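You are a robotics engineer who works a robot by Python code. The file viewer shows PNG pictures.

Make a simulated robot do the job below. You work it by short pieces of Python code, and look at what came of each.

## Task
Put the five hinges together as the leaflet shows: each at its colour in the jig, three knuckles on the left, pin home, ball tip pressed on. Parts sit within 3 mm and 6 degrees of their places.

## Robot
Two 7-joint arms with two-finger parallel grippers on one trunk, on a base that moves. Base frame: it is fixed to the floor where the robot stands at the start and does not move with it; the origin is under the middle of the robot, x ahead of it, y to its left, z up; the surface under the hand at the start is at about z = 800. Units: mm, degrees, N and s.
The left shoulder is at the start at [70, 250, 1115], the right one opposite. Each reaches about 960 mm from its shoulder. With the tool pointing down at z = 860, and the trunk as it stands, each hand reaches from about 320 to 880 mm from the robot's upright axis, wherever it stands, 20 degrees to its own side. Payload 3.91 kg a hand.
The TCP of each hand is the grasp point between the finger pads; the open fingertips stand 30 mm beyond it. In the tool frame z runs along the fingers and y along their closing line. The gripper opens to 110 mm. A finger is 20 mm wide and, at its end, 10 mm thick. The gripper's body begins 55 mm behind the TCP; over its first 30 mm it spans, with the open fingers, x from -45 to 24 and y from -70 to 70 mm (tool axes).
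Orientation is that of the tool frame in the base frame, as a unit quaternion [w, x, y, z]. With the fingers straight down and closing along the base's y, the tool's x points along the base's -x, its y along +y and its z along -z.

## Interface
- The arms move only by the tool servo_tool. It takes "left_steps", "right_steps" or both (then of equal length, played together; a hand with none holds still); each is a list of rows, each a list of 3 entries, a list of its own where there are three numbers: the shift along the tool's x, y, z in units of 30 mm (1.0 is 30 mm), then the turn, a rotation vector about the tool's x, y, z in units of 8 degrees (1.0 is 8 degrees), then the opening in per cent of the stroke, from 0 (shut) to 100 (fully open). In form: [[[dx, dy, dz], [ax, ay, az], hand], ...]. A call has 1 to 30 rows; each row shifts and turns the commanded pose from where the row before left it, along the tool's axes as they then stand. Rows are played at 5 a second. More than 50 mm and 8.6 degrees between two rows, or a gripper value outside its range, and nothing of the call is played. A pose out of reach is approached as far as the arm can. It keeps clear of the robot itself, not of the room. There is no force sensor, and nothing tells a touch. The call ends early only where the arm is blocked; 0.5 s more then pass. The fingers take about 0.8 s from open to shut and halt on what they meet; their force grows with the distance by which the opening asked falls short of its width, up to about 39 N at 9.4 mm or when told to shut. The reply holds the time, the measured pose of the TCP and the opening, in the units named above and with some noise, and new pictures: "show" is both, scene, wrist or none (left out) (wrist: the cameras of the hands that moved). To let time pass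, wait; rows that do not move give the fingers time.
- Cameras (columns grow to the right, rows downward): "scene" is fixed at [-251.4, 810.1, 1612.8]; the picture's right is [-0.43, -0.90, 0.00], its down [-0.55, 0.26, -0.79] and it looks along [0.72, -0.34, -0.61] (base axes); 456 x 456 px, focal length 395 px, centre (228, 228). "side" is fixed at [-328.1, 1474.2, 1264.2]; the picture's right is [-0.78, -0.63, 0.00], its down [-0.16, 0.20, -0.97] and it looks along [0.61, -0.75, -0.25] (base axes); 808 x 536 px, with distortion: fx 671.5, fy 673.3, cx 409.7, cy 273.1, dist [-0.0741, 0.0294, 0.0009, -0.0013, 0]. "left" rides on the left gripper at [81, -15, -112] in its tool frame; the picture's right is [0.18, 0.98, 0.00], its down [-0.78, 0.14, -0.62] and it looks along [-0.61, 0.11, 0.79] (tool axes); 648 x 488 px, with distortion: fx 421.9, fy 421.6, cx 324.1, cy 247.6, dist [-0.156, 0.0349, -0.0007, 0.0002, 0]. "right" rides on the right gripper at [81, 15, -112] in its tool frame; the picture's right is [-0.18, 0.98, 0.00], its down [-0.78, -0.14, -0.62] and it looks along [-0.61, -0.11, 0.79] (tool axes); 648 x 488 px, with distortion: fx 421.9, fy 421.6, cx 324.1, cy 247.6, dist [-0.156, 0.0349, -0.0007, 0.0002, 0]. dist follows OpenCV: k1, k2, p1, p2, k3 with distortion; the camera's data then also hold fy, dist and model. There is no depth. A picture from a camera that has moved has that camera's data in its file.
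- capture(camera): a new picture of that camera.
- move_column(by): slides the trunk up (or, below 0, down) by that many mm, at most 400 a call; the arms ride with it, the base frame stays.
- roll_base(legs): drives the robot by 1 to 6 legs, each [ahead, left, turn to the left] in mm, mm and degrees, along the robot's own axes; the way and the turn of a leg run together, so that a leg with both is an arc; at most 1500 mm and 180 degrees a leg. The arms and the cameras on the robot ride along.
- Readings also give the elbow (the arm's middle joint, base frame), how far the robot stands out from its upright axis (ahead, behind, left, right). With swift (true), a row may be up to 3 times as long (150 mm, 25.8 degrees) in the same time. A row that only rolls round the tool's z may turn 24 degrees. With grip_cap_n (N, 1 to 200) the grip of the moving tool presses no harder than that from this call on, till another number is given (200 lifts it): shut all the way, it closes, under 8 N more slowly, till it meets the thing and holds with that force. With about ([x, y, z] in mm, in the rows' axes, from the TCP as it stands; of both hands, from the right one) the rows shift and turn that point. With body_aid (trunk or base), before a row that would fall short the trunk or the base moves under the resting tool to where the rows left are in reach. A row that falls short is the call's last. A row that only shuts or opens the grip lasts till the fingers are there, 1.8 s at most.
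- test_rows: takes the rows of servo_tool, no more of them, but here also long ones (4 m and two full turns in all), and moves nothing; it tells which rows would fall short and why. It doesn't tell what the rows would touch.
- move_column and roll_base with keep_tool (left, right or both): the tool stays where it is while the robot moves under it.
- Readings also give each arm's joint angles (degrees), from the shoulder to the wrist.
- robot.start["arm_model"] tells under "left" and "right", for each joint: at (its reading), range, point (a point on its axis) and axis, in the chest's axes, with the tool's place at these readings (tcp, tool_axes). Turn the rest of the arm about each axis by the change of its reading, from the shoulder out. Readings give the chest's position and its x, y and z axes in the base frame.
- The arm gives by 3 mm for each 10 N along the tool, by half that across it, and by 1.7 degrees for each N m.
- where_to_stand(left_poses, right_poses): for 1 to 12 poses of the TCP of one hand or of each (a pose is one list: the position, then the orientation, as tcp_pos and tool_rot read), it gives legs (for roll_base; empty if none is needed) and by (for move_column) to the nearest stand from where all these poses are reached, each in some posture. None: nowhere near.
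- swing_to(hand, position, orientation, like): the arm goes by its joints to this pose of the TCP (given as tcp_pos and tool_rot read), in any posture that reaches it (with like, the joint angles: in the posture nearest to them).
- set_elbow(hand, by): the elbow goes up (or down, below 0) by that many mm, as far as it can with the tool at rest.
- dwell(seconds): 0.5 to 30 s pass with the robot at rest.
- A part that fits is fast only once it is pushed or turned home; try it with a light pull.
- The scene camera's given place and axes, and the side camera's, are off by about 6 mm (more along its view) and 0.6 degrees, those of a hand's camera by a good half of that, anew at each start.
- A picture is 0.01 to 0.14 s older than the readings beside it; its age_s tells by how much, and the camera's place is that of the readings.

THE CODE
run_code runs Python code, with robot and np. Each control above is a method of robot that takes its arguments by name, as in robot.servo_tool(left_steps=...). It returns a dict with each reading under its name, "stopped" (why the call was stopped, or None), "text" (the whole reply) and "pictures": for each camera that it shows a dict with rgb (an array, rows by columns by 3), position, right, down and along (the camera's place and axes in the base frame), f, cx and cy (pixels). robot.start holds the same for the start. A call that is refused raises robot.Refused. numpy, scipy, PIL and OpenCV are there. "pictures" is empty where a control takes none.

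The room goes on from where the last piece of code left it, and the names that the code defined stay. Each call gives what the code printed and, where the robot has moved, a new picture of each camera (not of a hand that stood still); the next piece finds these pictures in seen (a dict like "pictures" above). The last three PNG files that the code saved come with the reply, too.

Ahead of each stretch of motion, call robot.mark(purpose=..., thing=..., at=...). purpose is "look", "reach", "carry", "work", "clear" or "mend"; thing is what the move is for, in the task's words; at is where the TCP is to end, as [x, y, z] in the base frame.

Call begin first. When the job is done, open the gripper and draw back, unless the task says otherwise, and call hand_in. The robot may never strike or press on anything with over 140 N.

Request:
begin()

```text
The code runs in /workdir/runs/start0.
clock: 0.0
left_tcp_pos: [477.4, 407.8, 1119.7]
left_tool_rot: [-0.001, 0.001, 1.0, -0.001]
left_gripper_width: 110.0
left_joint angles: [100.8, 70.2, -71.6, 109.7, 104.0, -115.2, 43.2]
left_elbow: [218.7, 619.4, 1148.4]
right_tcp_pos: [489.3, -108.5, 1137.5]
right_tool_rot: [-0.001, 0.0, 1.0, -0.001]
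right_gripper_width: 110.2
right_joint angles: [97.2, 30.3, -64.7, 107.6, -74.2, 115.2, -97.8]
right_elbow: [422.1, -436.1, 1166.4]
trunk travel left (down, up): [-550.0, 390.0]
robot x, y, heading: [0.2, 1.0, 0.1]
stands out: [537.0, 290.0, 699.0, 514.0]
chest position: [4.3, 2.3, 1114.2]
chest axes: [[1.0, 0.0, -0.0035], [0.0, 1.0, -0.001], [0.0035, 0.001, 1.0]]
at 0 s; pictures: scene, right, left, side
```

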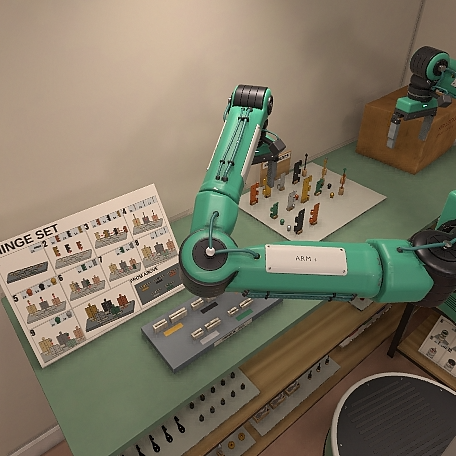

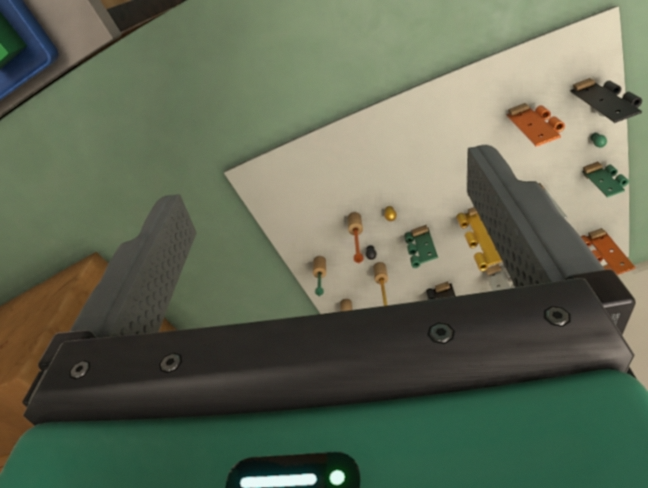

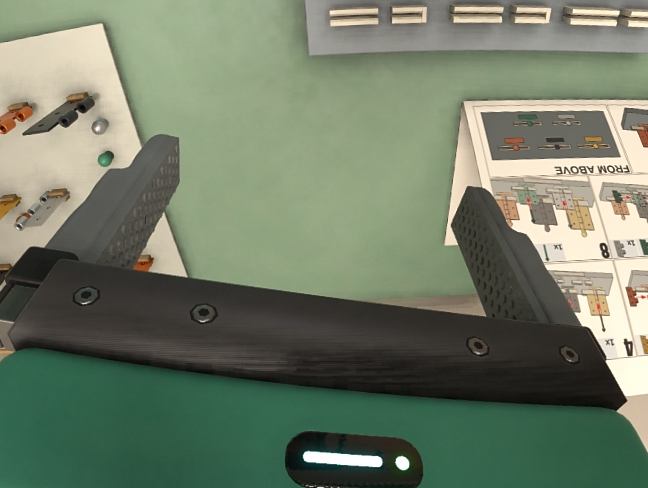

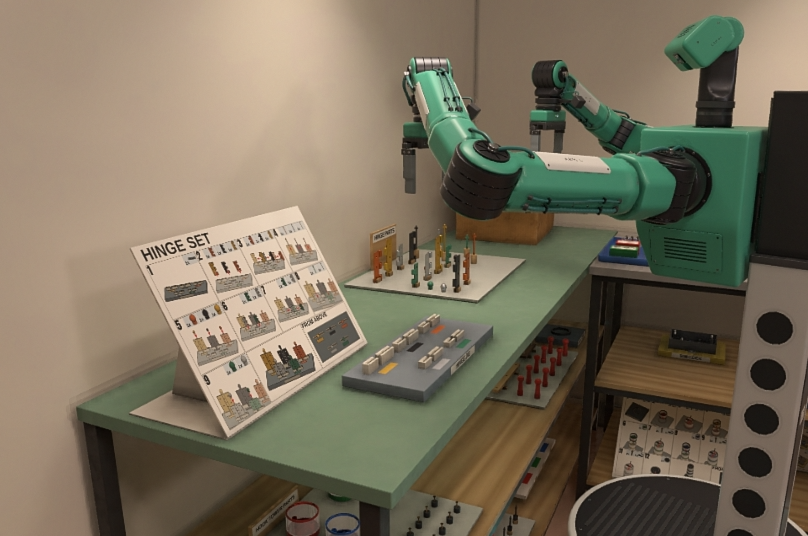

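```python
import numpy as np, cv2, os
from PIL import Image
print(os.getcwd(), os.listdir('.'))
print(robot.start.keys())
for k,v in robot.start['pictures'].items():
    print(k,{a:(b if a!='rgb' else b.shape) for a,b in v.items()})
print(robot.start['arm_model'])
def crop(p,box,s,name):
    im=Image.fromarray(p['rgb'] if isinstance(p,dict) else p).crop(box)
    im=im.resize((int(im.width*s),int(im.height*s)),Image.LANCZOS); im.save(name)
P=robot.start['pictures']
crop(P['side'],(120,195,380,445),5,'a.png')
crop(P['scene'],(0,175,200,375),6,'b.png')
crop(P['side'],(330,200,540,410),6,'c.png')
```

```text
/workdir/runs/start0 ['now.json', '.link', '.new', '.mark', '.shown', 'printed.txt', 'pics']
dict_keys(['stopped', 'text', 'clock', 'left_tcp_pos', 'left_tool_rot', 'left_gripper_width', 'left_joint angles', 'left_elbow', 'right_tcp_pos', 'right_tool_rot', 'right_gripper_width', 'right_joint angles', 'right_elbow', 'trunk travel left (down, up)', 'robot x, y, heading', 'stands out', 'chest position', 'chest axes', 'pictures', 'arm_model'])
scene {'position': array([-251.4,  810.1, 1612.8]), 'right': array([-0.4264, -0.9045,  0.    ]), 'down': array([-0.5509,  0.2597, -0.7931]), 'along': array([ 0.7174, -0.3382, -0.6091]), 'f': 394.7, 'cx': 228.0, 'cy': 228.0, 'age_s': 0.077, 'rgb': (456, 456, 3)}
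right {'position': array([ 408. ,  -93.7, 1250.8]), 'right': array([ 1.774e-01,  9.841e-01, -9.000e-04]), 'down': array([ 0.7769, -0.1396,  0.6139]), 'along': array([ 0.6041, -0.1096, -0.7894]), 'f': 421.9, 'cx': 324.1, 'cy': 247.6, 'fy': 421.6, 'dist': array([-0.156 ,  0.0349, -0.0007,  0.0002,  0.    ]), 'model': 'radial', 'age_s': 0.07, 'rgb': (488, 648, 3)}
left {'position': array([ 397.5,  392.2, 1231.5]), 'right': array([-1.772e-01,  9.842e-01,  2.000e-04]), 'down': array([0.7749, 0.1395, 0.6164]), 'along': array([ 0.6066,  0.1093, -0.7875]), 'f': 421.9, 'cx': 324.1, 'cy': 247.6, 'fy': 421.6, 'dist': array([-0.156 ,  0.0349, -0.0007,  0.0002,  0.    ]), 'model': 'radial', 'age_s': 0.093, 'rgb': (488, 648, 3)}
side {'position': array([-328.1, 1474.2, 1264.2]), 'right': array([-0.7785, -0.6276,  0.    ]), 'down': array([-0.1574,  0.1952, -0.968 ]), 'along': array([ 0.6076, -0.7536, -0.2508]), 'f': 671.5, 'cx': 409.7, 'cy': 273.1, 'fy': 673.3, 'dist': array([-0.0741,  0.0294,  0.0009, -0.0013,  0.    ]), 'model': 'radial', 'age_s': 0.085, 'rgb': (536, 808, 3)}
{'left': {'at': [100.77, 70.2, -71.58, 109.68, 103.99, -115.24, 43.22], 'range': [[-66.0, 170.0], [-23.0, 147.0], [-147.0, 147.0], [2.0, 144.0], [-164.0, 164.0], [-115.0, 115.0], [-172.0, 172.0]], 'point': [[66.0, 173.2, 0.7], [66.0, 248.8, 0.8], [105.9, 361.7, 8.7], [215.4, 618.7, 36.6], [304.9, 560.9, 91.9], [470.1, 404.9, 200.0], [470.4, 405.0, 145.0]], 'axis': [[0.0, -1.0, -0.001], [-0.1903, -0.001, 0.9817], [-0.3325, -0.9408, -0.0654], [0.4724, -0.1061, -0.875], [-0.6566, 0.6199, -0.4296], [-0.6848, -0.7287, -0.005], [-0.006, -0.0011, 1.0]], 'slides': [False, False, False, False, False, False, False], 'tcp': [471.2, 405.1, 10.0], 'tool_axes': [[-1.0, 0.0, -0.006], [0.0, 1.0, 0.0011], [0.006, 0.0011, -1.0]]},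 'right': {'at': [97.21, 30.33, -64.72, 107.6, -74.21, 115.18, -97.8], 'range': [[-66.0, 170.0], [-23.0, 147.0], [-147.0, 147.0], [2.0, 144.0], [-164.0, 164.0], [-115.0, 115.0], [-172.0, 172.0]], 'point': [[66.0, -175.6, 0.4], [66.0, -251.2, 0.3], [168.8, -311.8, 13.6], [416.4, -437.6, 54.3], [449.3, -336.4, 109.9], [479.6, -110.9, 217.4], [479.9, -110.9, 162.4]], 'axis': [[0.0, -1.0, -0.001], [0.129, 0.001, -0.9916], [0.8559, -0.5051, 0.1108], [-0.3305, -0.3695, 0.8684], [0.1202, 0.8962, 0.4271], [-0.9907, 0.1357, -0.0059], [0.0061, 0.0011, -1.0]], 'slides': [False, False, False, False, False, False, False], 'tcp': [480.7, -110.7, 27.4], 'tool_axes': [[-1.0, 0.0, -0.0061], [0.0, 1.0, 0.0011], [0.0061, 0.0011, -1.0]]}}
at 0 s; pictures: a.png, b.png, c.png
```

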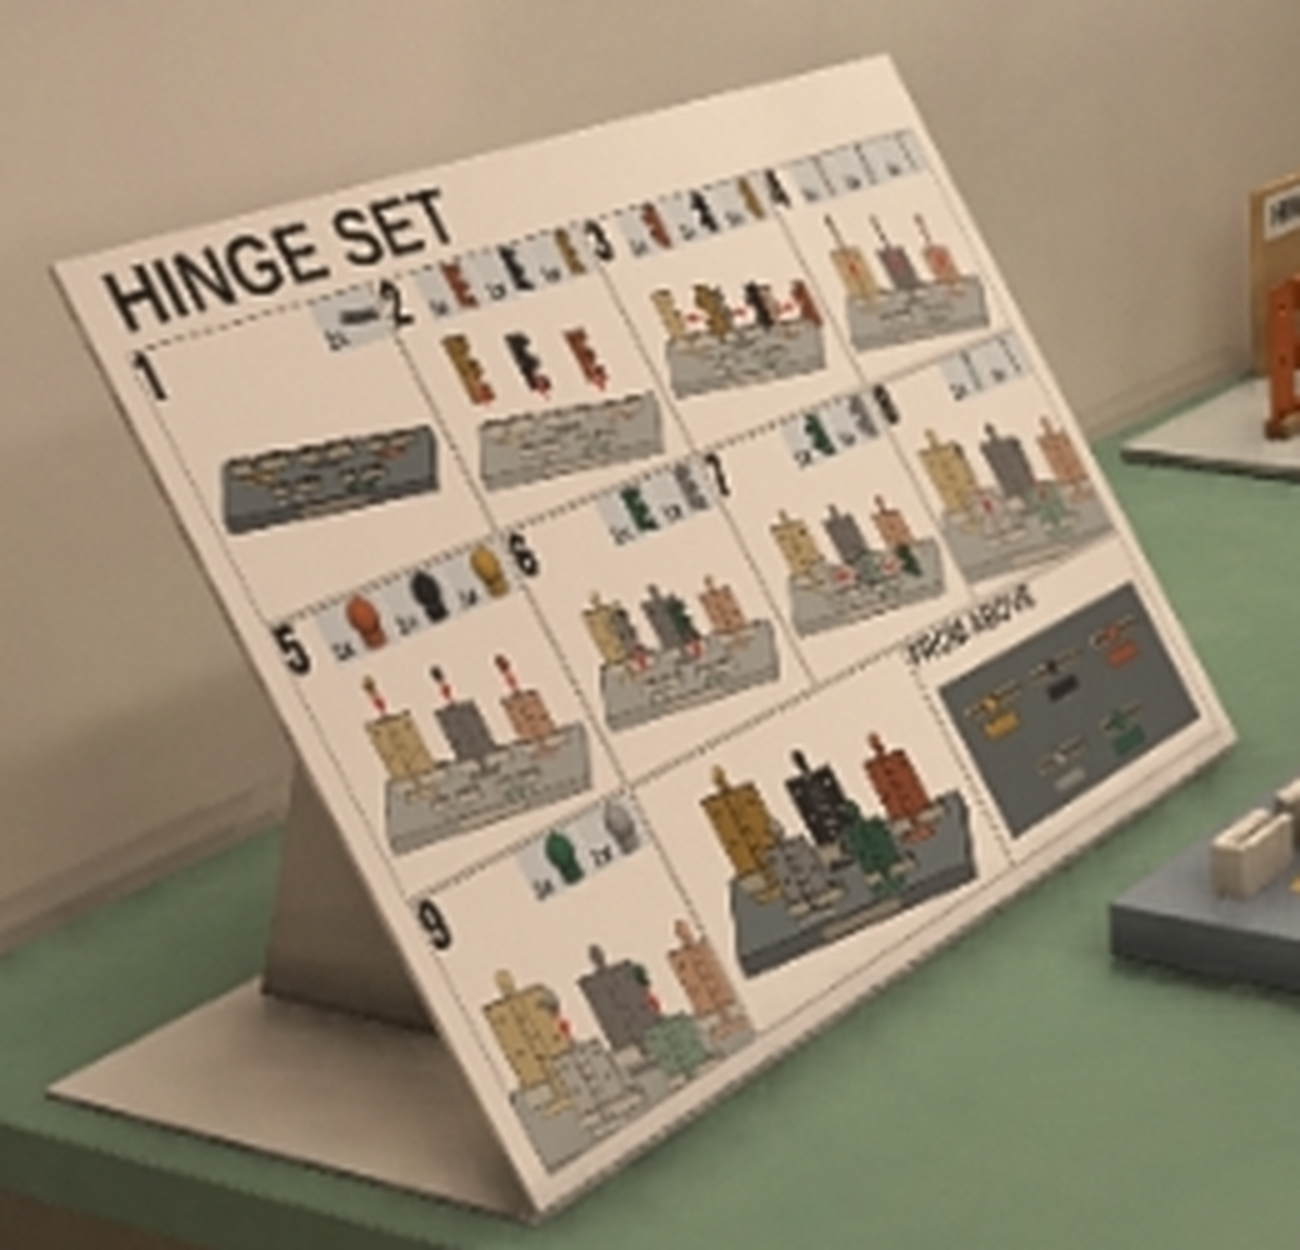

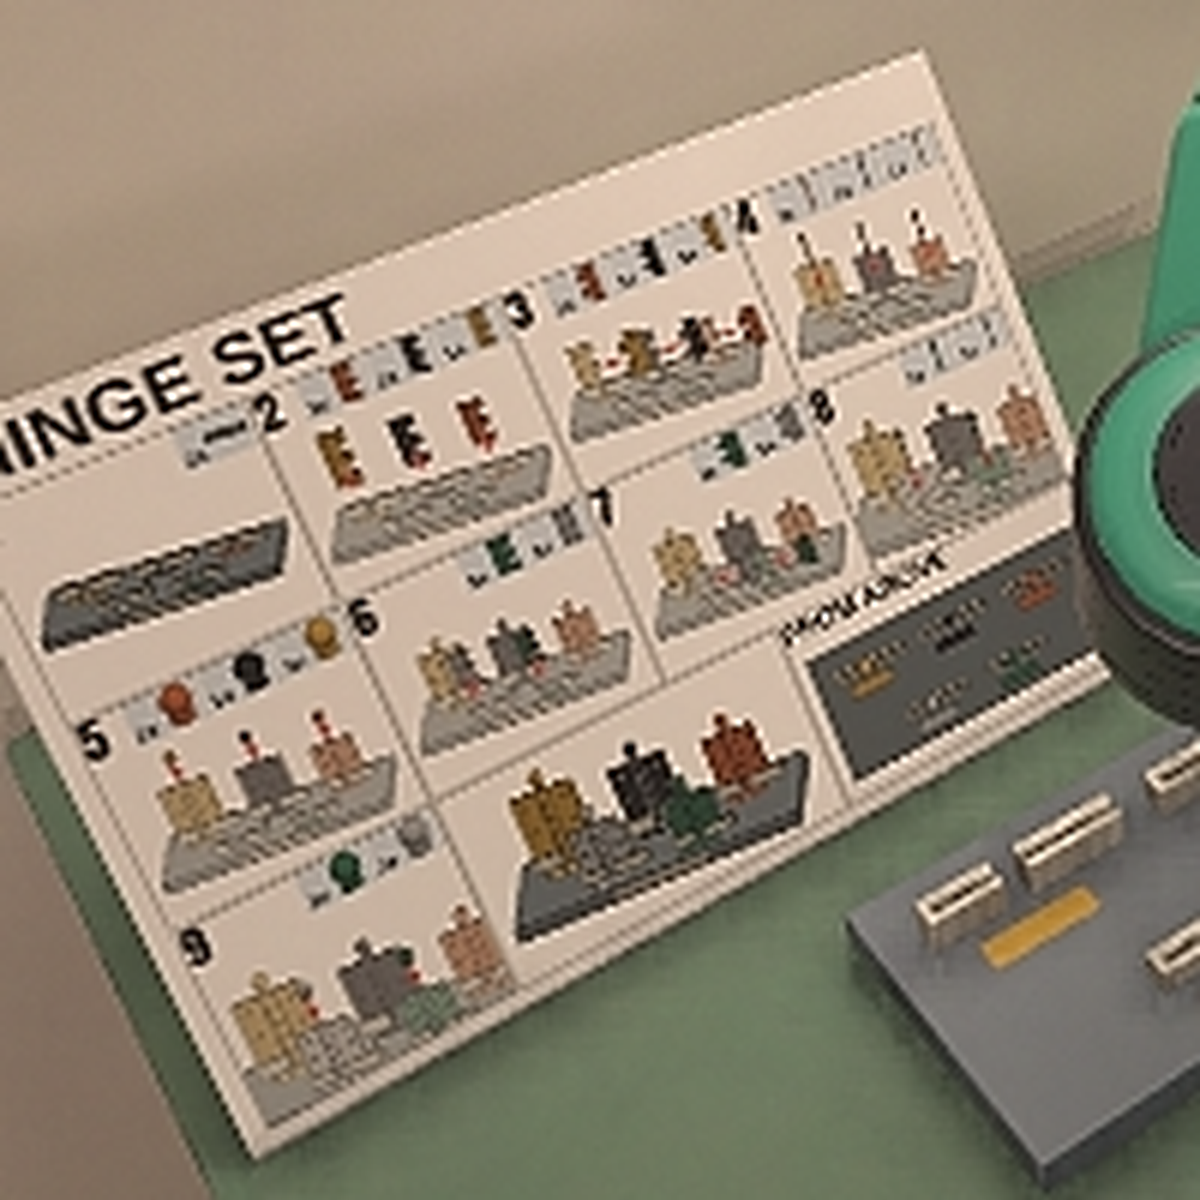

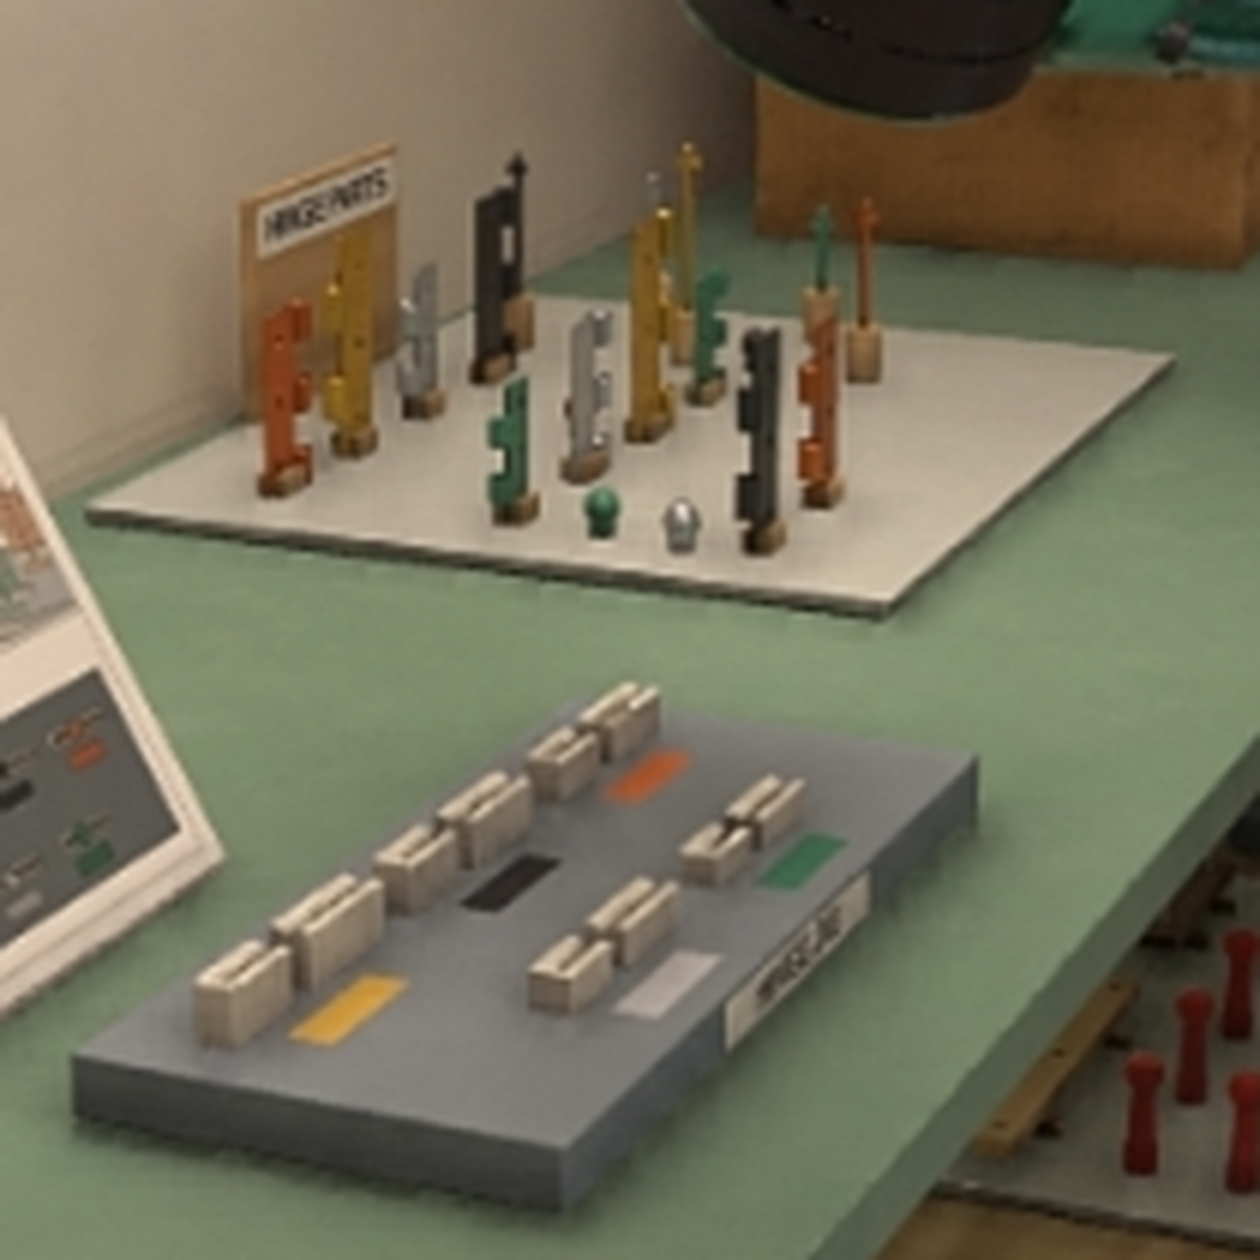

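```python
crop(P['right'],(290,60,648,330),4,'a.png')
crop(P['left'],(290,0,648,400),3.5,'b.png')
crop(P['scene'],(130,130,400,390),5,'c.png')
```

```text
at 0 s; pictures: a.png, b.png, c.png
```

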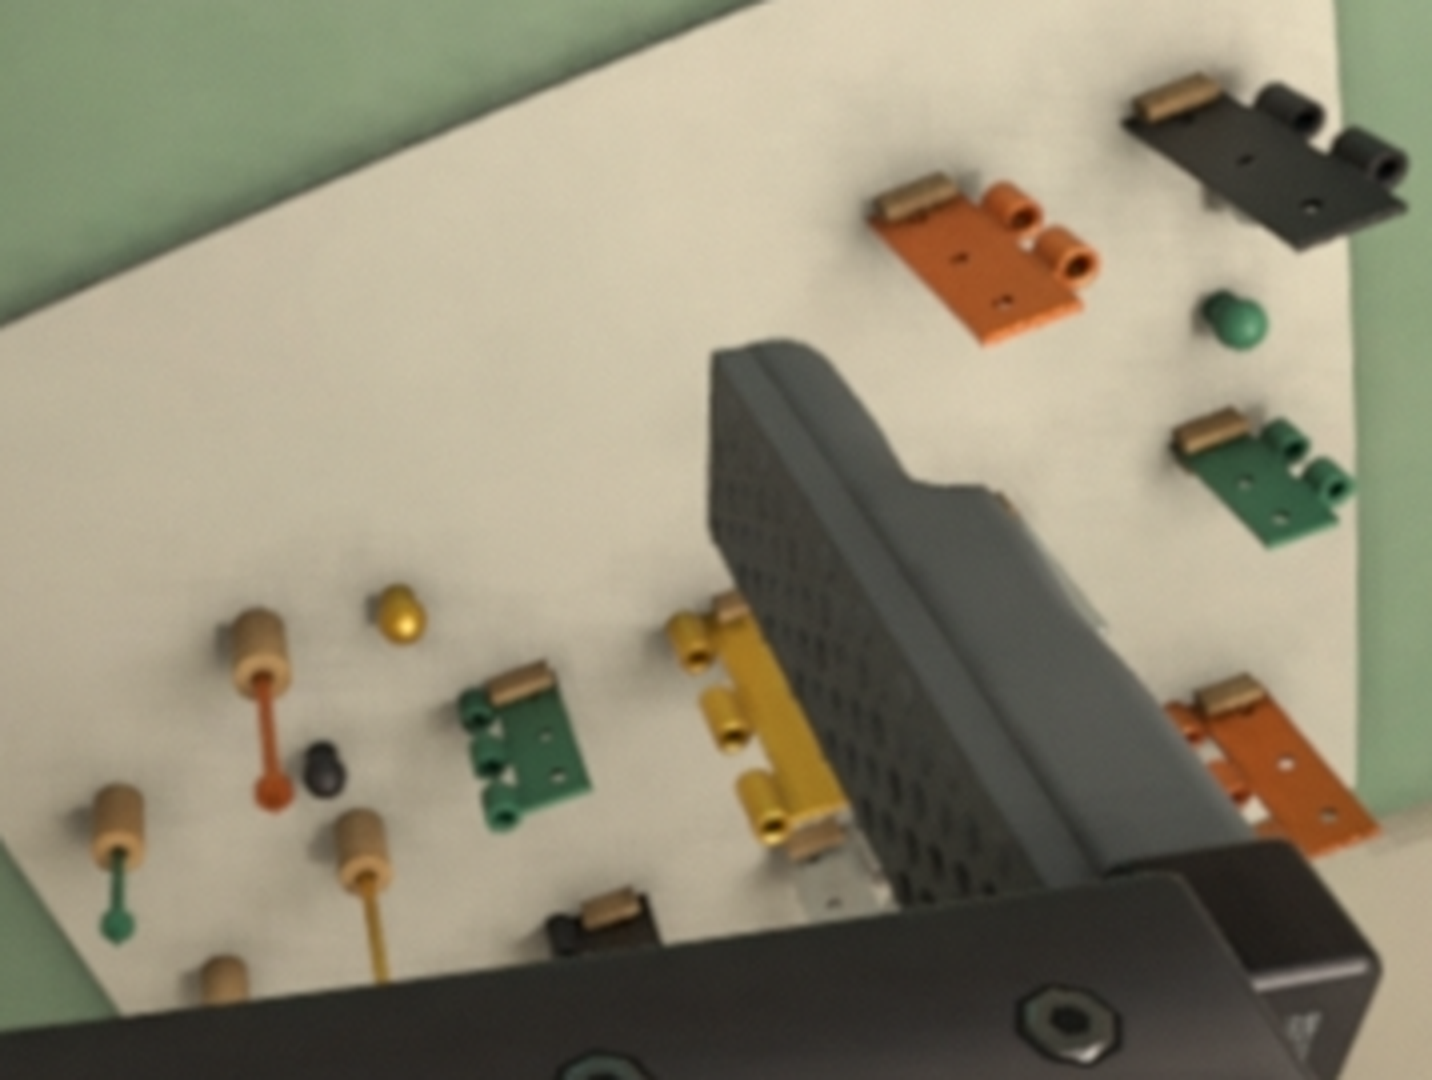

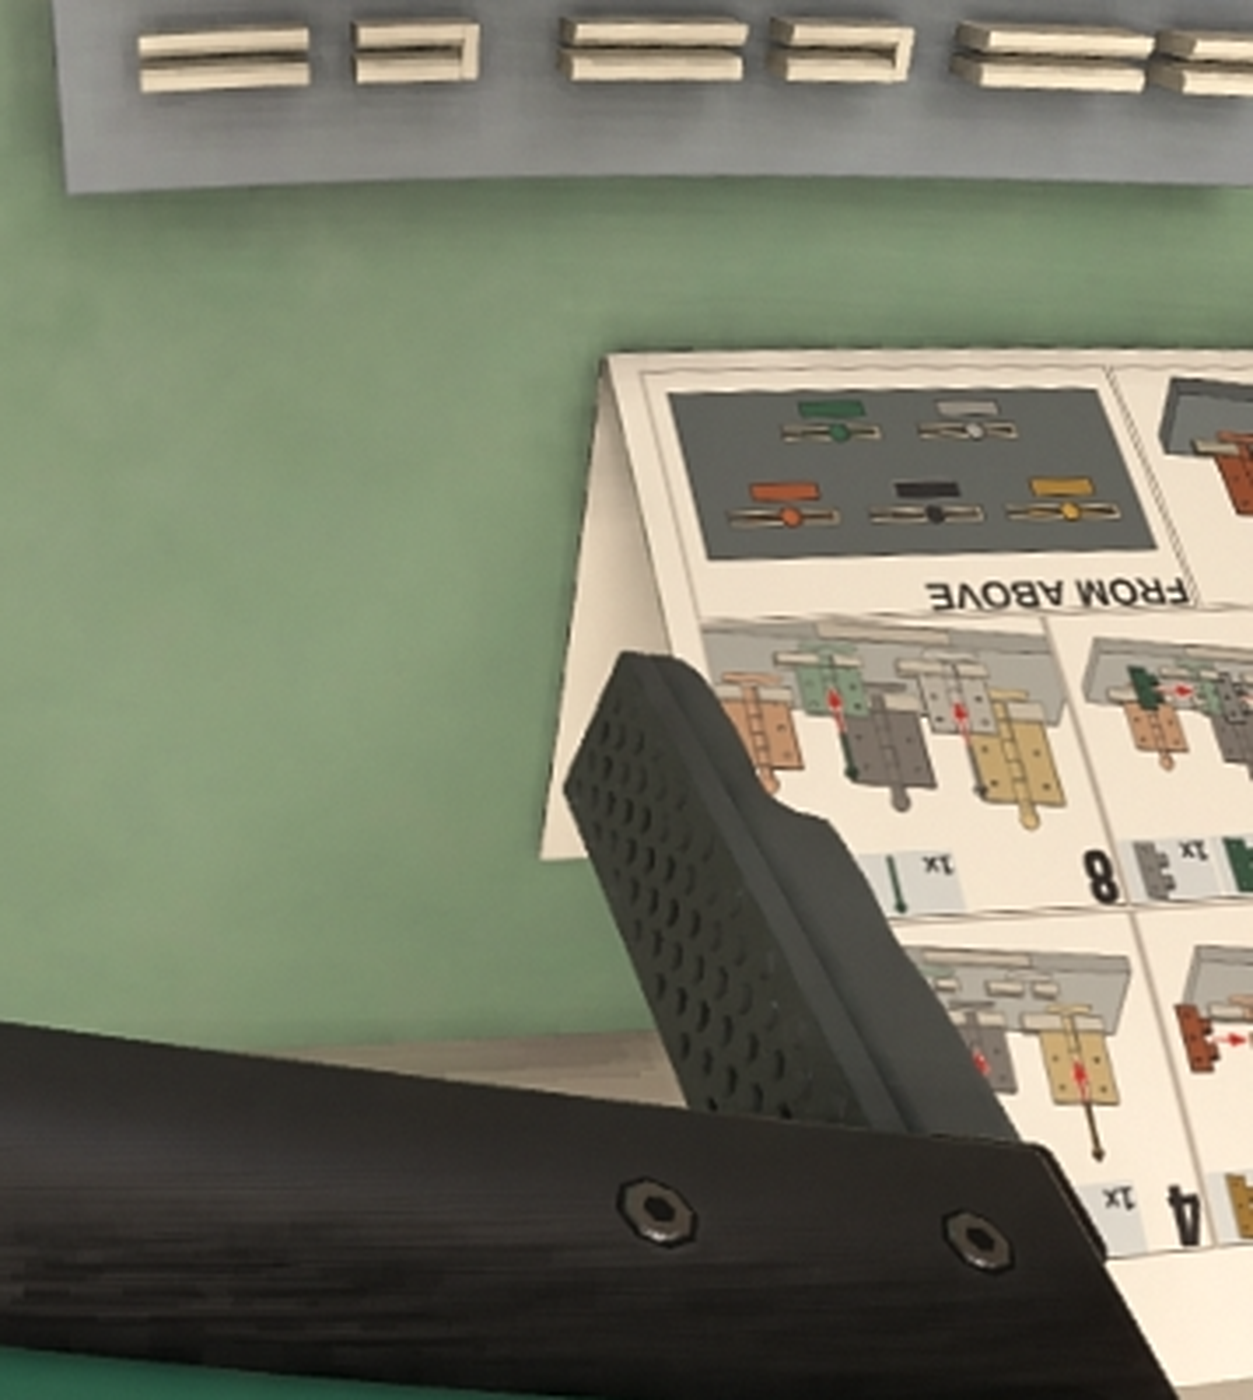

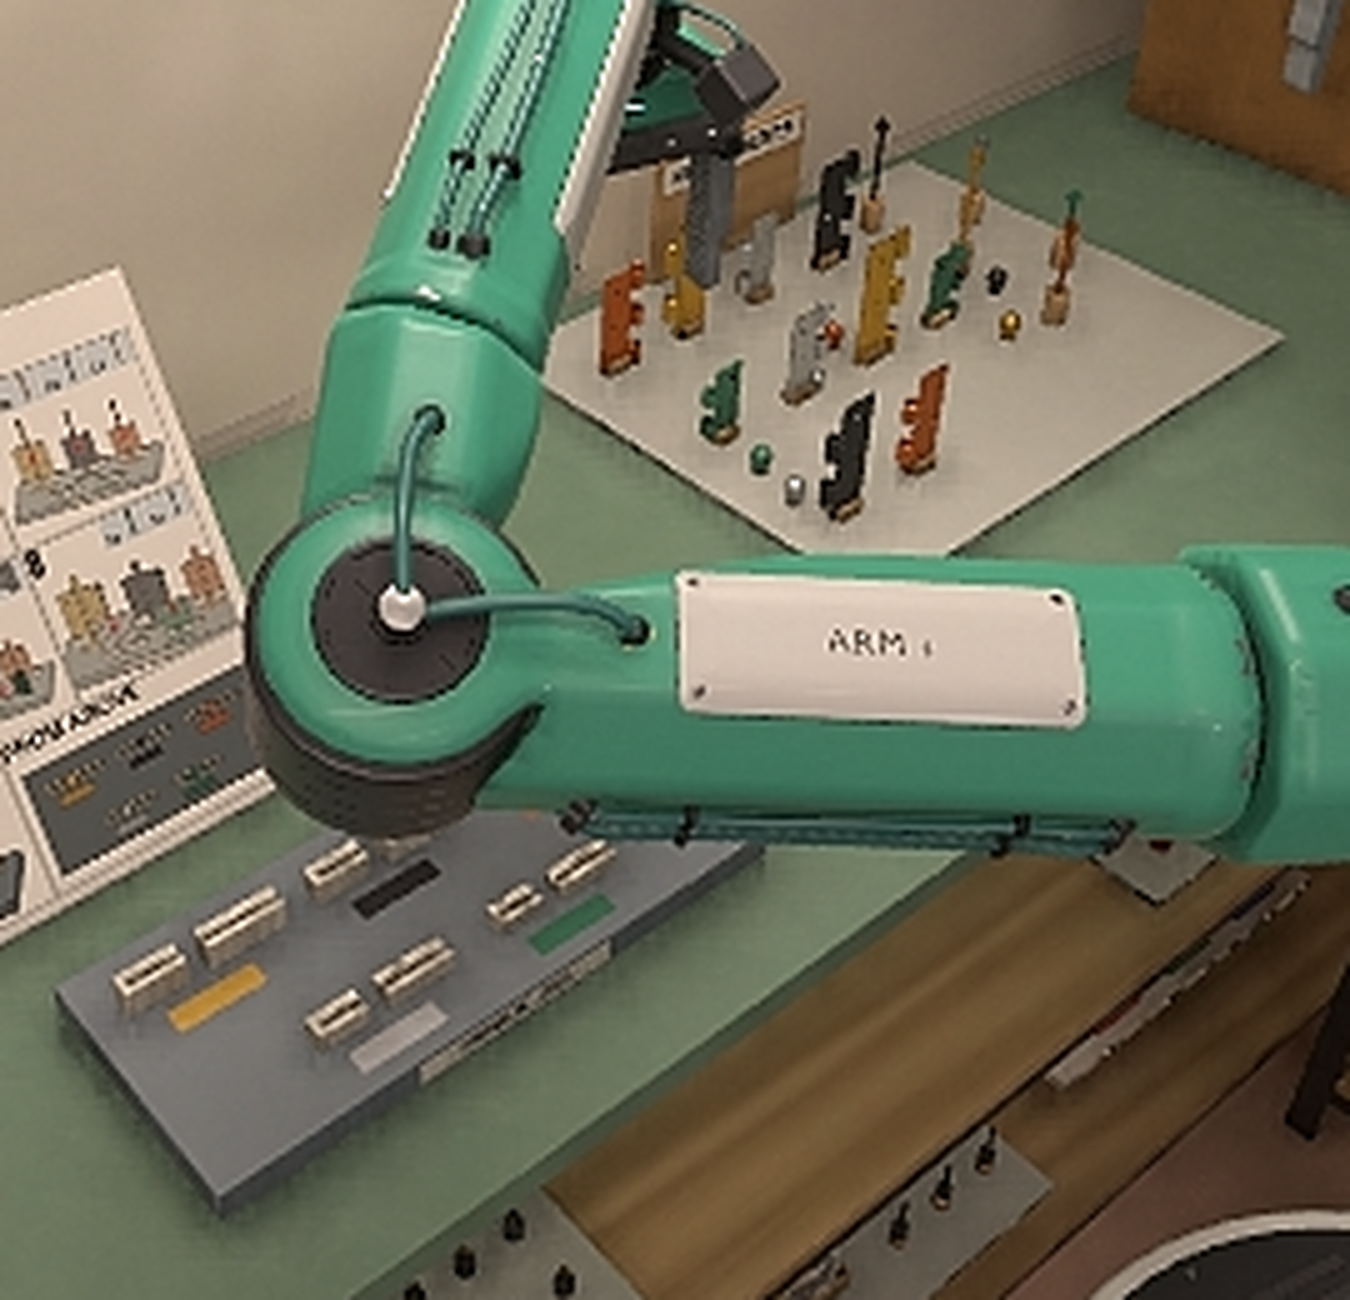

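```python
from scipy.spatial.transform import Rotation as Rot
from scipy.optimize import least_squares
import pickle, copy, time
def camR(p): 
    R=np.stack([p['right'],p['down'],p['along']],1).astype(float)
    U,S,Vt=np.linalg.svd(R); return U@Vt
def camK(p): return np.array([[p['f'],0,p['cx']],[0,p.get('fy',p['f']),p['cy']],[0,0,1.]])
def camD(p): return np.array(p.get('dist',np.zeros(5)),float)
def proj(p,X):
    X=np.asarray(X,float); sh=X.shape[:-1]
    Xc=(X.reshape(-1,3)-p['position'])@camR(p)
    x=Xc[:,0]/Xc[:,2]; y=Xc[:,1]/Xc[:,2]; k1,k2,p1,p2,k3=camD(p)
    r2=x*x+y*y; d=1+k1*r2+k2*r2*r2+k3*r2**3
    xd=x*d+2*p1*x*y+p2*(r2+2*x*x); yd=y*d+p1*(r2+2*y*y)+2*p2*x*y
    K=camK(p)
    return np.stack([K[0,0]*xd+K[0,2],K[1,1]*yd+K[1,2]],1).reshape(sh+(2,))
def ray(p,uv):
    uv=np.asarray(uv,float).reshape(-1,1,2)
    n=cv2.undistortPointsIter(uv,camK(p),camD(p),None,None,(cv2.TERM_CRITERIA_COUNT|cv2.TERM_CRITERIA_EPS,50,1e-10)).reshape(-1,2)
    d=np.c_[n,np.ones(len(n))]@camR(p).T
    d/=np.linalg.norm(d,axis=1)[:,None]
    return d[0] if len(d)==1 else d
def onz(p,uv,z):
    d=ray(p,uv); t=(z-p['position'][2])/d[...,2]
    return p['position']+d*np.asarray(t)[...,None]
def tri(obs):
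    A=np.zeros((3,3));b=np.zeros(3)
    for p,uv in obs:
        d=ray(p,uv);M=np.eye(3)-np.outer(d,d);A+=M;b+=M@p['position']
    X=np.linalg.solve(A,b)
    return X,[np.round(proj(p,X)-uv,1) for p,uv in obs]
np.set_printoptions(precision=2,suppress=True,linewidth=150)
S=P['scene'];D=P['side'];L=P['left'];Rr=P['right']
def cs(x,y): return (130+x/5-.5,130+y/5-.5)
def cd(x,y): return (330+x/6-.5,200+y/6-.5)
print('jig corners top')
print(tri([(S,cs(55,990)),(D,cd(73,1055))]))
print(tri([(S,cs(220,1195)),(D,cd(566,1147))]))
print(tri([(S,cs(765,845)),(D,cd(978,755))]))
print('mat')
print(tri([(S,cs(1285,335)),(D,cd(1175,355)),(Rr,(224,173))]))
print(tri([(Rr,(618,7)),(D,cd(888,603)),(L,(103,23))]))
print('green tip',tri([(S,cs(761,457)),(D,cd(602,503)),(L,(105,158)),(Rr,(599.5,140))]))
print('silver tip',tri([(S,cs(794,487)),(D,cd(681,517)),(L,(99.5,126))]))
```

```text
jig corners top
(array([408.15, 739.72, 821.15]), [array([-0.2, -0.2]), array([0.4, 0.3])])
(array([264.22, 703.08, 821.85]), [array([-0.2, -0.3]), array([0.4, 0.3])])
(array([342.36, 371.91, 822.71]), [array([-1., -1.]), array([1.6, 0.9])])
mat
(array([ 618.77, -252.74,  806.81]), [array([-0.5,  0.4]), array([ 0.9, -0.2]), array([0.3, 1.8])])
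(array([496.24, 192.91, 805.66]), [array([ 0.8, -1.4]), array([1.1, 0.3]), array([0.6, 4. ])])
green tip (array([639.3 , 188.46, 819.65]), [array([0.4, 0.3]), array([1.5, 0.7]), array([1.4, 4.7]), array([ 0.9, -0.2])])
silver tip (array([598.32, 189.24, 822.73]), [array([0.2, 0.3]), array([1.6, 0. ]), array([2.3, 3.9])])
at 0 s; pictures: none, as the robot has not moved
```

```python
th=np.radians(13.3)
def uv_(X): return np.array([X[0]*np.cos(th)+X[1]*np.sin(th),-X[0]*np.sin(th)+X[1]*np.cos(th),X[2]])
obs={'o3':((285,480),(622,368)),'y2':((353,440),(688,330)),'s2':((423,403),(760,296)),'k3':((493,370),(828,262)),'kp':((517,325),(872,215)),
'g2':((517,508),(725,437)),'s3':((585,465),(800,395)),'y3':((648,427),(875,355)),'g3':((707,392),(940,316)),'k2':((763,537),(845,510)),'o2':((823,492),(920,465)),
'op':((864,355),(1056,305)),'gp':((820,310),(1064,250)),'yp':((684,340),(962,258))}
tops={'o3':305,'y2':232,'s2':265,'k3':195,'kp':155,'g2':378,'s3':315,'y3':215,'g3':268,'k2':330,'o2':315,'op':200,'gp':205,'yp':145}
C0={}
for k,(a,b) in obs.items():
    X=onz(S,cs(*b),812 if k[1]!='p' else 820)
    X2,r=tri([(D,cd(*a)),(S,cs(*b))])
    zz=np.arange(810,960,.5); pv=proj(D,np.c_[np.full_like(zz,X2[0]),np.full_like(zz,X2[1]),zz])[:,1]
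    zt=zz[np.argmin(abs(pv-cd(0,tops[k])[1]))]
    C0[k]=X2
    print(k,X2,uv_(X2),'top',zt,r)
for k,b in {'sp':(972,210),'ot':(832,333),'kt':(996,278),'yt':(1010,323),'gt':(761,457),'st':(794,487)}.items():
    X=onz(S,cs(*b),821);C0[k]=X;print(k,X,uv_(X))
for nm,px in {'table front-left':(389,492),'front mid':(500,370),'front right':(612,235),'back-left':(78,408)}.items():
    X=onz(D,px,802);print(nm,X,uv_(X))
print('rack leg',onz(S,(390,357),0),onz(D,(578,498),0), 'rack top',onz(D,(590,264),790),onz(D,(740,280),790))
print('leaflet',tri([(S,(153,183.5)),(D,(297.5,205.5))]),tri([(S,(42.5,367.5)),(D,(227.5,437.5))]))
print('sign',tri([(S,cs(803,103)),(D,cd(397,145))]))
# ortho view
def ortho(p,c,ang,w,h,z,s):
    a=np.radians(ang);n=np.array([np.cos(a),np.sin(a),0]);t=np.array([-np.sin(a),np.cos(a),0])
    jj,ii=np.meshgrid(np.arange(int(w*s)),np.arange(int(h*s)))
    X=np.array([c[0],c[1],z])+(-(jj/s-w/2))[...,None]*t+(-(ii/s-h/2))[...,None]*n
    m=proj(p,X).astype(np.float32)
    return cv2.remap(p['rgb'],m[...,0],m[...,1],cv2.INTER_CUBIC)
Image.fromarray(ortho(S,(400,200),13.3,1800,1200,802,0.7)).save('a.png')
```

```text
o3 [793.66 214.85 809.02] [821.8   26.5  809.02] top 888.0 [array([0.8, 0.6]), array([-0.5, -0.5])]
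y2 [813.89 147.31 810.64] [825.95 -43.88 810.64] top 906.5 [array([0.5, 0.4]), array([-0.3, -0.3])]
s2 [834.6   72.34 809.53] [ 828.86 -121.6   809.53] top 876.5 [array([0.6, 0.5]), array([-0.4, -0.4])]
k3 [854.47  -3.2  808.86] [ 830.81 -199.68  808.86] top 895.5 [array([0.3, 0.2]), array([-0.2, -0.2])]
kp [894.24 -71.18 813.72] [ 853.88 -274.99  813.72] top 900.5 [array([0.1, 0.1]), array([-0.1, -0.1])]
g2 [683.9  192.43 811.2 ] [709.82  29.94 811.2 ] top 868.5 [array([0.6, 0.5]), array([-0.4, -0.4])]
s3 [705.24 117.76 811.  ] [713.41 -47.63 811.  ] top 879.0 [array([0.6, 0.4]), array([-0.3, -0.4])]
y3 [730.23  37.06 807.81] [ 719.17 -131.92  807.81] top 907.5 [array([0.7, 0.5]), array([-0.4, -0.5])]
g3 [752.66 -38.11 807.24] [ 723.7  -210.24  807.24] top 867.5 [array([0.2, 0.2]), array([-0.1, -0.2])]
k2 [578.97 162.56 810.91] [600.84  25.   810.91] top 899.0 [array([0.6, 0.4]), array([-0.3, -0.4])]
o2 [599.25  88.84 810.88] [603.61 -51.4  810.88] top 889.0 [array([0.6, 0.4]), array([-0.3, -0.4])]
op [ 716.39 -117.    816.3 ] [ 670.26 -278.66  816.3 ] top 892.5 [array([0.2, 0.1]), array([-0.1, -0.1])]
gp [ 776.73 -169.94  819.94] [ 716.81 -344.07  819.94] top 874.5 [array([0.5, 0.4]), array([-0.3, -0.4])]
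yp [809.1  -97.75 813.12] [ 764.91 -281.26  813.12] top 911.5 [array([0.4, 0.3]), array([-0.2, -0.3])]
sp [ 855.35 -140.85  821.  ] [ 800.01 -333.85  821.  ]
ot [749.02  62.15 821.  ] [ 743.23 -111.83  821.  ]
kt [760.91 -94.26 821.  ] [ 718.81 -266.77  821.  ]
yt [704.25 -64.75 821.  ] [ 670.46 -225.02  821.  ]
gt [639.55 189.86 821.  ] [666.07  37.64 821.  ]
st [601.62 187.6  821.  ] [628.64  44.16 821.  ]
table front-left [144.27 928.38 802.  ] [353.97 870.29 802.  ]
front mid [239.86 515.26 802.  ] [351.97 446.26 802.  ]
front right [ 570.6  -784.64  802.  ] [ 374.79 -894.86  802.  ]
back-left [ 669.31 1062.99  802.  ] [895.9  880.51 802.  ]
rack leg [ 421.59 -350.      0.  ] [ 451.89 -378.39    0.  ] rack top [ 469.11 -374.03  790.  ] [  64.39 -465.54  790.  ]
leaflet (array([ 654.63,  603.76, 1064.92]), [array([0.2, 0.2]), array([-0.3, -0.3])]) (array([405.88, 972.61, 804.75]), [array([-0.1, -0.1]), array([0.2, 0.1])])
sign (array([926.64, -15.7 , 909.87]), [array([0.1, 0.1]), array([-0.1, -0.1])])
at 0 s; pictures: a.png
```

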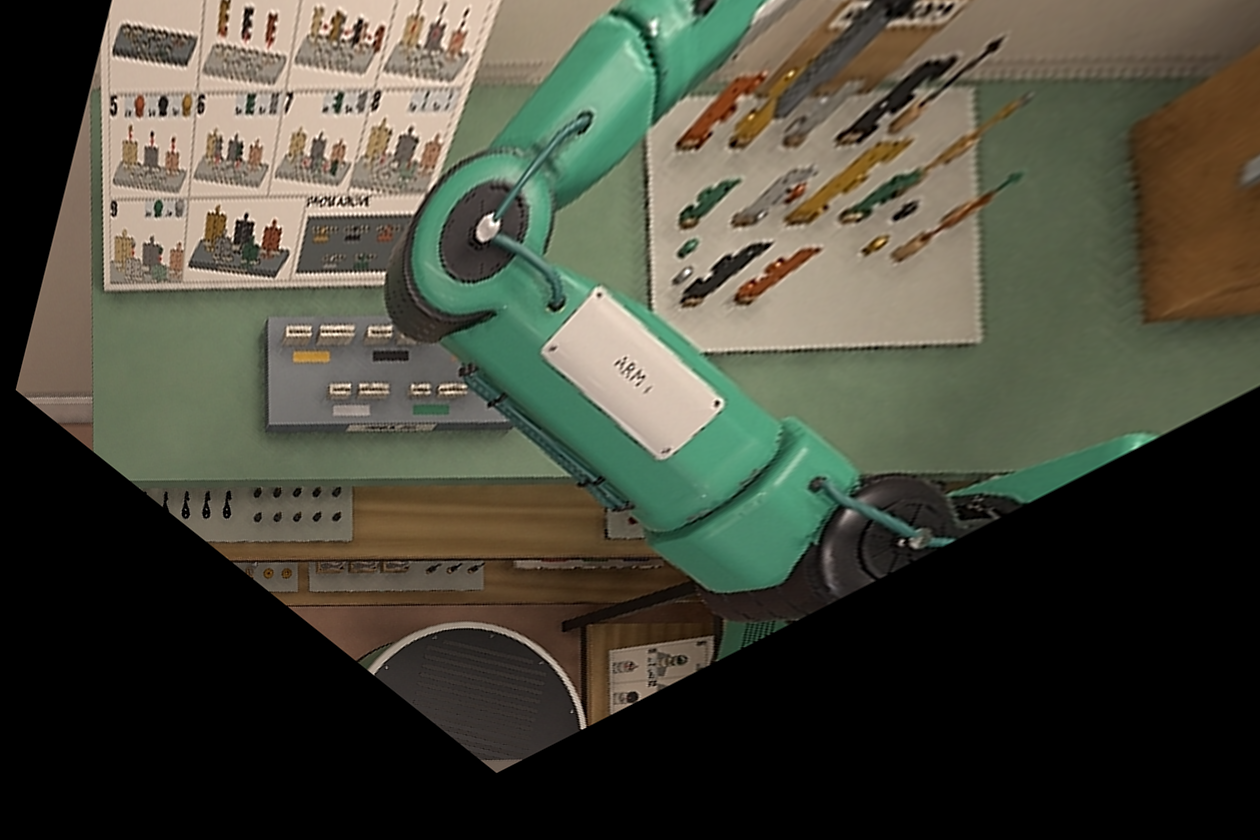

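```python
for px in [(3,456),(30,441),(60,425)]:
    X=onz(S,px,0);print('wall foot',X,uv_(X))
AM=robot.start['arm_model']
def fk(side,q,full=False):
    m=AM[side];R=np.eye(3);t=np.zeros(3);pts=[]
    for i in range(7):
        a=np.array(m['axis'][i]);a/=np.linalg.norm(a);p=np.array(m['point'][i])
        pts.append(R@p+t)
        Ri=Rot.from_rotvec(a*np.radians(q[i]-m['at'][i])).as_matrix()
        t=R@(p-Ri@p)+t;R=R@Ri
    T=np.array(m['tool_axes']).T
    if full: return R@np.array(m['tcp'])+t,R@T,np.array(pts)
    return R@np.array(m['tcp'])+t,R@T
def ik(side,pos,R,q0,w=0.02):
    rg=np.array(AM[side]['range'])
    def f(q):
        p,Rm=fk(side,q)
        return np.r_[p-pos,200*Rot.from_matrix(R.T@Rm).as_rotvec(),w*(q-q0),0.5*((q-rg.mean(1))/(np.diff(rg)[:,0]/2))**4]
    s=least_squares(f,np.clip(q0,rg[:,0]+.1,rg[:,1]-.1),bounds=(rg[:,0],rg[:,1]))
    return s.x,np.linalg.norm(s.fun[:6])
def Rz(a): return Rot.from_euler('z',a,degrees=True).as_matrix()
R0=np.diag([-1.,1,-1])
def down(yaw): return Rz(yaw)@R0   # yaw = the way the camera looks
def xy_(u,v,z): return Rz(13.3)@np.array([u,v,z],float)
tg={'o3':(822,26,900),'k3':(831,-200,910),'kp':(854,-275,920),'kpup':(854,-275,1030),'sp':(800,-334,900),'k2':(600,25,910),'st':(628,44,842),'yel':(545,590,940),'yelup':(545,590,1060),'org':(545,370,920),'grn':(465,410,890),'sil':(465,520,900)}
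for (bu,bv,hd,cz) in [(20,230,35,1114),(20,200,35,1180),(20,250,40,1180),(20,200,45,1180)]:
  for yaw in (103.3,-76.7):
    print('base',bu,bv,hd,cz,'yaw',yaw)
    b=xy_(bu,bv,cz)+Rz(hd)@np.array([4,2,0]);q=np.array(AM['right']['at']);q[6]+= (0 if yaw<0 else 0)
    for k,t in tg.items():
        q0=np.array([90,40,-60,80,-70,90,-97.8+(yaw-hd)*(1)])
        q,e=ik('right',Rz(-hd)@(xy_(*t)-b),Rz(-hd)@down(yaw),np.clip(q0,-170,170))
        print('  ',k,np.round(q),round(e,1))
```

```text
wall foot [ 719.14 1304.96    0.  ] [1000.06 1104.52    0.  ]
wall foot [ 734.55 1207.77    0.  ] [ 992.69 1006.39    0.  ]
wall foot [ 749.92 1093.26    0.  ] [981.31 891.42   0.  ]
base 20 230 35 1114 yaw 103.3
   o3 [ 121.   51. -147.  100. -109.   52. -172.] 135.8
   k3 [ 121.   71. -147.   94. -130.   52. -172.] 197.9
   kp [ 116.   76. -147.   83. -146.   32. -172.] 219.2
   kpup [ 132.   73. -147.   89. -128.   60. -172.] 250.8
   sp [ -62.  138.  -35.   48. -164.  -64. -127.] 0.1
   k2 [ 133.   63. -147.  129. -101.   71. -172.] 81.9
   st [ 122.   59. -147.  123. -107.   61. -172.] 71.6
   yel [  92.   -3.  -91.   69.  -90.   89. -172.] 20.6
   yelup [  97.   -4.  -79.   66.  -90.  101. -172.] 25.4
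   org [  87.   28.  -87.  104.  -92.   92. -172.] 0.0
   grn [  86.   20.  -91.  109.  -94.   89. -160.] 0.0
   sil [  87.    5.  -91.   90.  -93.   89. -163.] 0.0
base 20 230 35 1114 yaw -76.7
   o3 [ 79.  56. -76.  72. -97.  93. -52.] 0.0
   k3 [ 79.  68. -75.  59. -96.  92. -79.] 0.0
   kp [ 84.  64. -77.  39. -97.  92. -94.] 0.0
   kpup [  97.   61.  -79.   34. -102.  103.  -96.] 0.0
   sp [ 78.  74. -75.  48. -94.  90. -95.] 0.0
   k2 [ 74.  77. -74. 120. -93.  92. -27.] 0.0
   st [  66.   72.  -75.  113. -100.   86.  -28.] 0.0
   yel [ 89.  -5. -86.  64. -92.  93.   0.] 0.0
   yelup [103.  -6. -90.  60. -78.  96.  -2.] 0.0
   org [ 81.  27. -80. 104. -96.  98.   8.] 0.0
   grn [  75.   19.  -79.  109. -102.  100.   19.] 0.0
   sil [  80.    4.  -82.   90. -100.   97.   16.] 0.0
base 20 200 35 1180 yaw 103.3
   o3 [ 114.   47. -147.   96. -110.   45. -172.] 119.2
   k3 [ 112.   69. -147.   92. -133.   43. -172.] 172.6
   kp [ 108.   74. -147.   81. -147.   24. -172.] 191.9
   kpup [ 125.   73. -147.   90. -132.   52. -172.] 225.3
   sp [  69.   57. -147.    2. -164.  -87. -131.] 125.8
   k2 [ 123.   59. -147.  126. -106.   61. -172.] 60.9
   st [ 112.   53. -147.  117. -110.   52. -172.] 52.7
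   yel [  90.   -8.  -98.   63.  -90.   81. -172.] 27.0
   yelup [  95.   -7.  -86.   62.  -90.   93. -172.] 29.3
   org [  85.   23.  -95.   99.  -95.   84. -172.] 0.0
   grn [  83.   15.  -97.  102.  -99.   83. -160.] 0.0
   sil [  83.    0.  -96.   82.  -96.   84. -165.] 0.0
base 20 200 35 1180 yaw -76.7
   o3 [  73.   52.  -76.   71. -100.   87.  -51.] 0.0
   k3 [ 73.  66. -77.  60. -95.  85. -75.] 0.0
   kp [ 76.  63. -78.  43. -94.  86. -89.] 0.0
   kpup [ 88.  64. -77.  44. -99.  97. -89.] 0.0
   sp [ 71.  74. -77.  52. -91.  82. -91.] 0.0
   k2 [  66.   72.  -75.  118. -100.   86.  -23.] 0.0
   st [  58.   66.  -74.  110. -106.   82.  -25.] 0.0
   yel [  82.  -10.  -85.   55. -100.   91.   -3.] 0.0
   yelup [ 96. -10. -88.  54. -86.  94.  -3.] 0.0
   org [  70.   22.  -75.   99. -107.   99.    5.] 0.0
   grn [  61.   13.  -73.  102. -116.  104.   13.] 0.0
   sil [  69.   -1.  -79.   82. -112.   98.   11.] 0.0
base 20 250 40 1180 yaw 103.3
   o3 [ 115.   61. -147.   99. -117.   51. -172.] 129.9
   k3 [ 111.   80. -147.   89. -143.   39. -172.] 191.3
   kp [ -66.  134.  -31.   46. -164.  -59. -124.] 14.4
   kpup [ -61.  136.  -41.   39. -161.  -74. -123.] 0.1
   sp [ -66.  128.  -33.   46. -164.  -59. -130.] 3.0
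   k2 [ 124.   75. -147.  129. -112.   74. -172.] 83.5
   st [ 113.   69. -147.  121. -118.   60. -172.] 69.9
   yel [  89.    6.  -97.   76.  -90.   83. -172.] 6.7
   yelup [  92.    6.  -83.   75.  -90.   97. -172.] 7.5
   org [  82.   37.  -92.  110.  -98.   86. -170.] 0.0
   grn [  82.   28.  -97.  114. -101.   83. -157.] 0.0
   sil [  83.   13.  -95.   97.  -97.   84. -159.] 0.0
base 20 250 40 1180 yaw -76.7
   o3 [ 71.  65. -76.  75. -97.  85. -54.] 0.0
   k3 [ 71.  76. -77.  58. -91.  83. -81.] 0.0
   kp [ 74.  71. -77.  37. -92.  85. -97.] 0.0
   kpup [  87.   72.  -75.   39. -100.   97.  -97.] 0.0
   sp [  68.   80.  -79.   45.  -85.   80. -100.] 0.0
   k2 [ 68.  88. -81. 121. -97.  80. -29.] 0.0
   st [  60.   80.  -81.  113. -103.   74.  -29.] 0.0
   yel [  78.    5.  -81.   74. -103.   95.    4.] 0.0
   yelup [ 95.   6. -88.  74. -85.  94.   5.] 0.0
   org [  67.   36.  -73.  110. -106.   99.    7.] 0.0
   grn [  58.   26.  -70.  114. -115.  105.   16.] 0.0
   sil [  65.   12.  -74.   97. -114.  103.   16.] 0.0
base 20 200 45 1180 yaw 103.3
   o3 [ 117.   64. -147.  101. -114.   54. -172.] 121.0
   k3 [ -58.  140.  -35.   67. -164.  -49. -119.] 0.0
   kp [ -63.  133.  -35.   51. -164.  -59. -122.] 0.1
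   kpup [ -52.  137.  -45.   52. -164.  -67. -122.] 0.0
   sp [ -58.  128.  -40.   57. -164.  -54. -129.] 0.0
   k2 [ 125.   78. -147.  131. -109.   75. -172.] 68.8
   st [ 114.   71. -147.  122. -115.   61. -172.] 57.1
   yel [  89.    6.  -96.   70.  -90.   83. -172.] 7.0
   yelup [  93.    5.  -84.   70.  -90.   97. -172.] 7.9
   org [  82.   37.  -91.  108.  -98.   87. -167.] 0.0
   grn [  81.   28.  -96.  110. -100.   84. -155.] 0.0
   sil [  83.   13.  -95.   92.  -97.   84. -159.] 0.0
base 20 200 45 1180 yaw -76.7
   o3 [ 70.  69. -76.  79. -96.  84. -48.] 0.0
   k3 [ 69.  83. -79.  67. -89.  81. -75.] 0.0
   kp [ 71.  80. -78.  51. -88.  83. -89.] 0.0
   kpup [ 82.  81. -72.  52. -98.  97. -88.] 0.0
   sp [ 67.  89. -83.  57. -81.  77. -92.] 0.0
   k2 [ 68.  89. -81. 124. -98.  79. -23.] 0.0
   st [  60.   82.  -81.  116. -103.   73.  -23.] 0.0
   yel [  79.    5.  -81.   69. -103.   94.    4.] 0.0
   yelup [ 95.   5. -87.  68. -87.  95.   5.] 0.0
   org [  67.   35.  -72.  108. -106.   99.   10.] 0.0
   grn [  58.   25.  -69.  110. -115.  105.   19.] 0.0
   sil [  66.   11.  -74.   92. -113.  101.   17.] 0.0
at 0 s; pictures: none, as the robot has not moved
```

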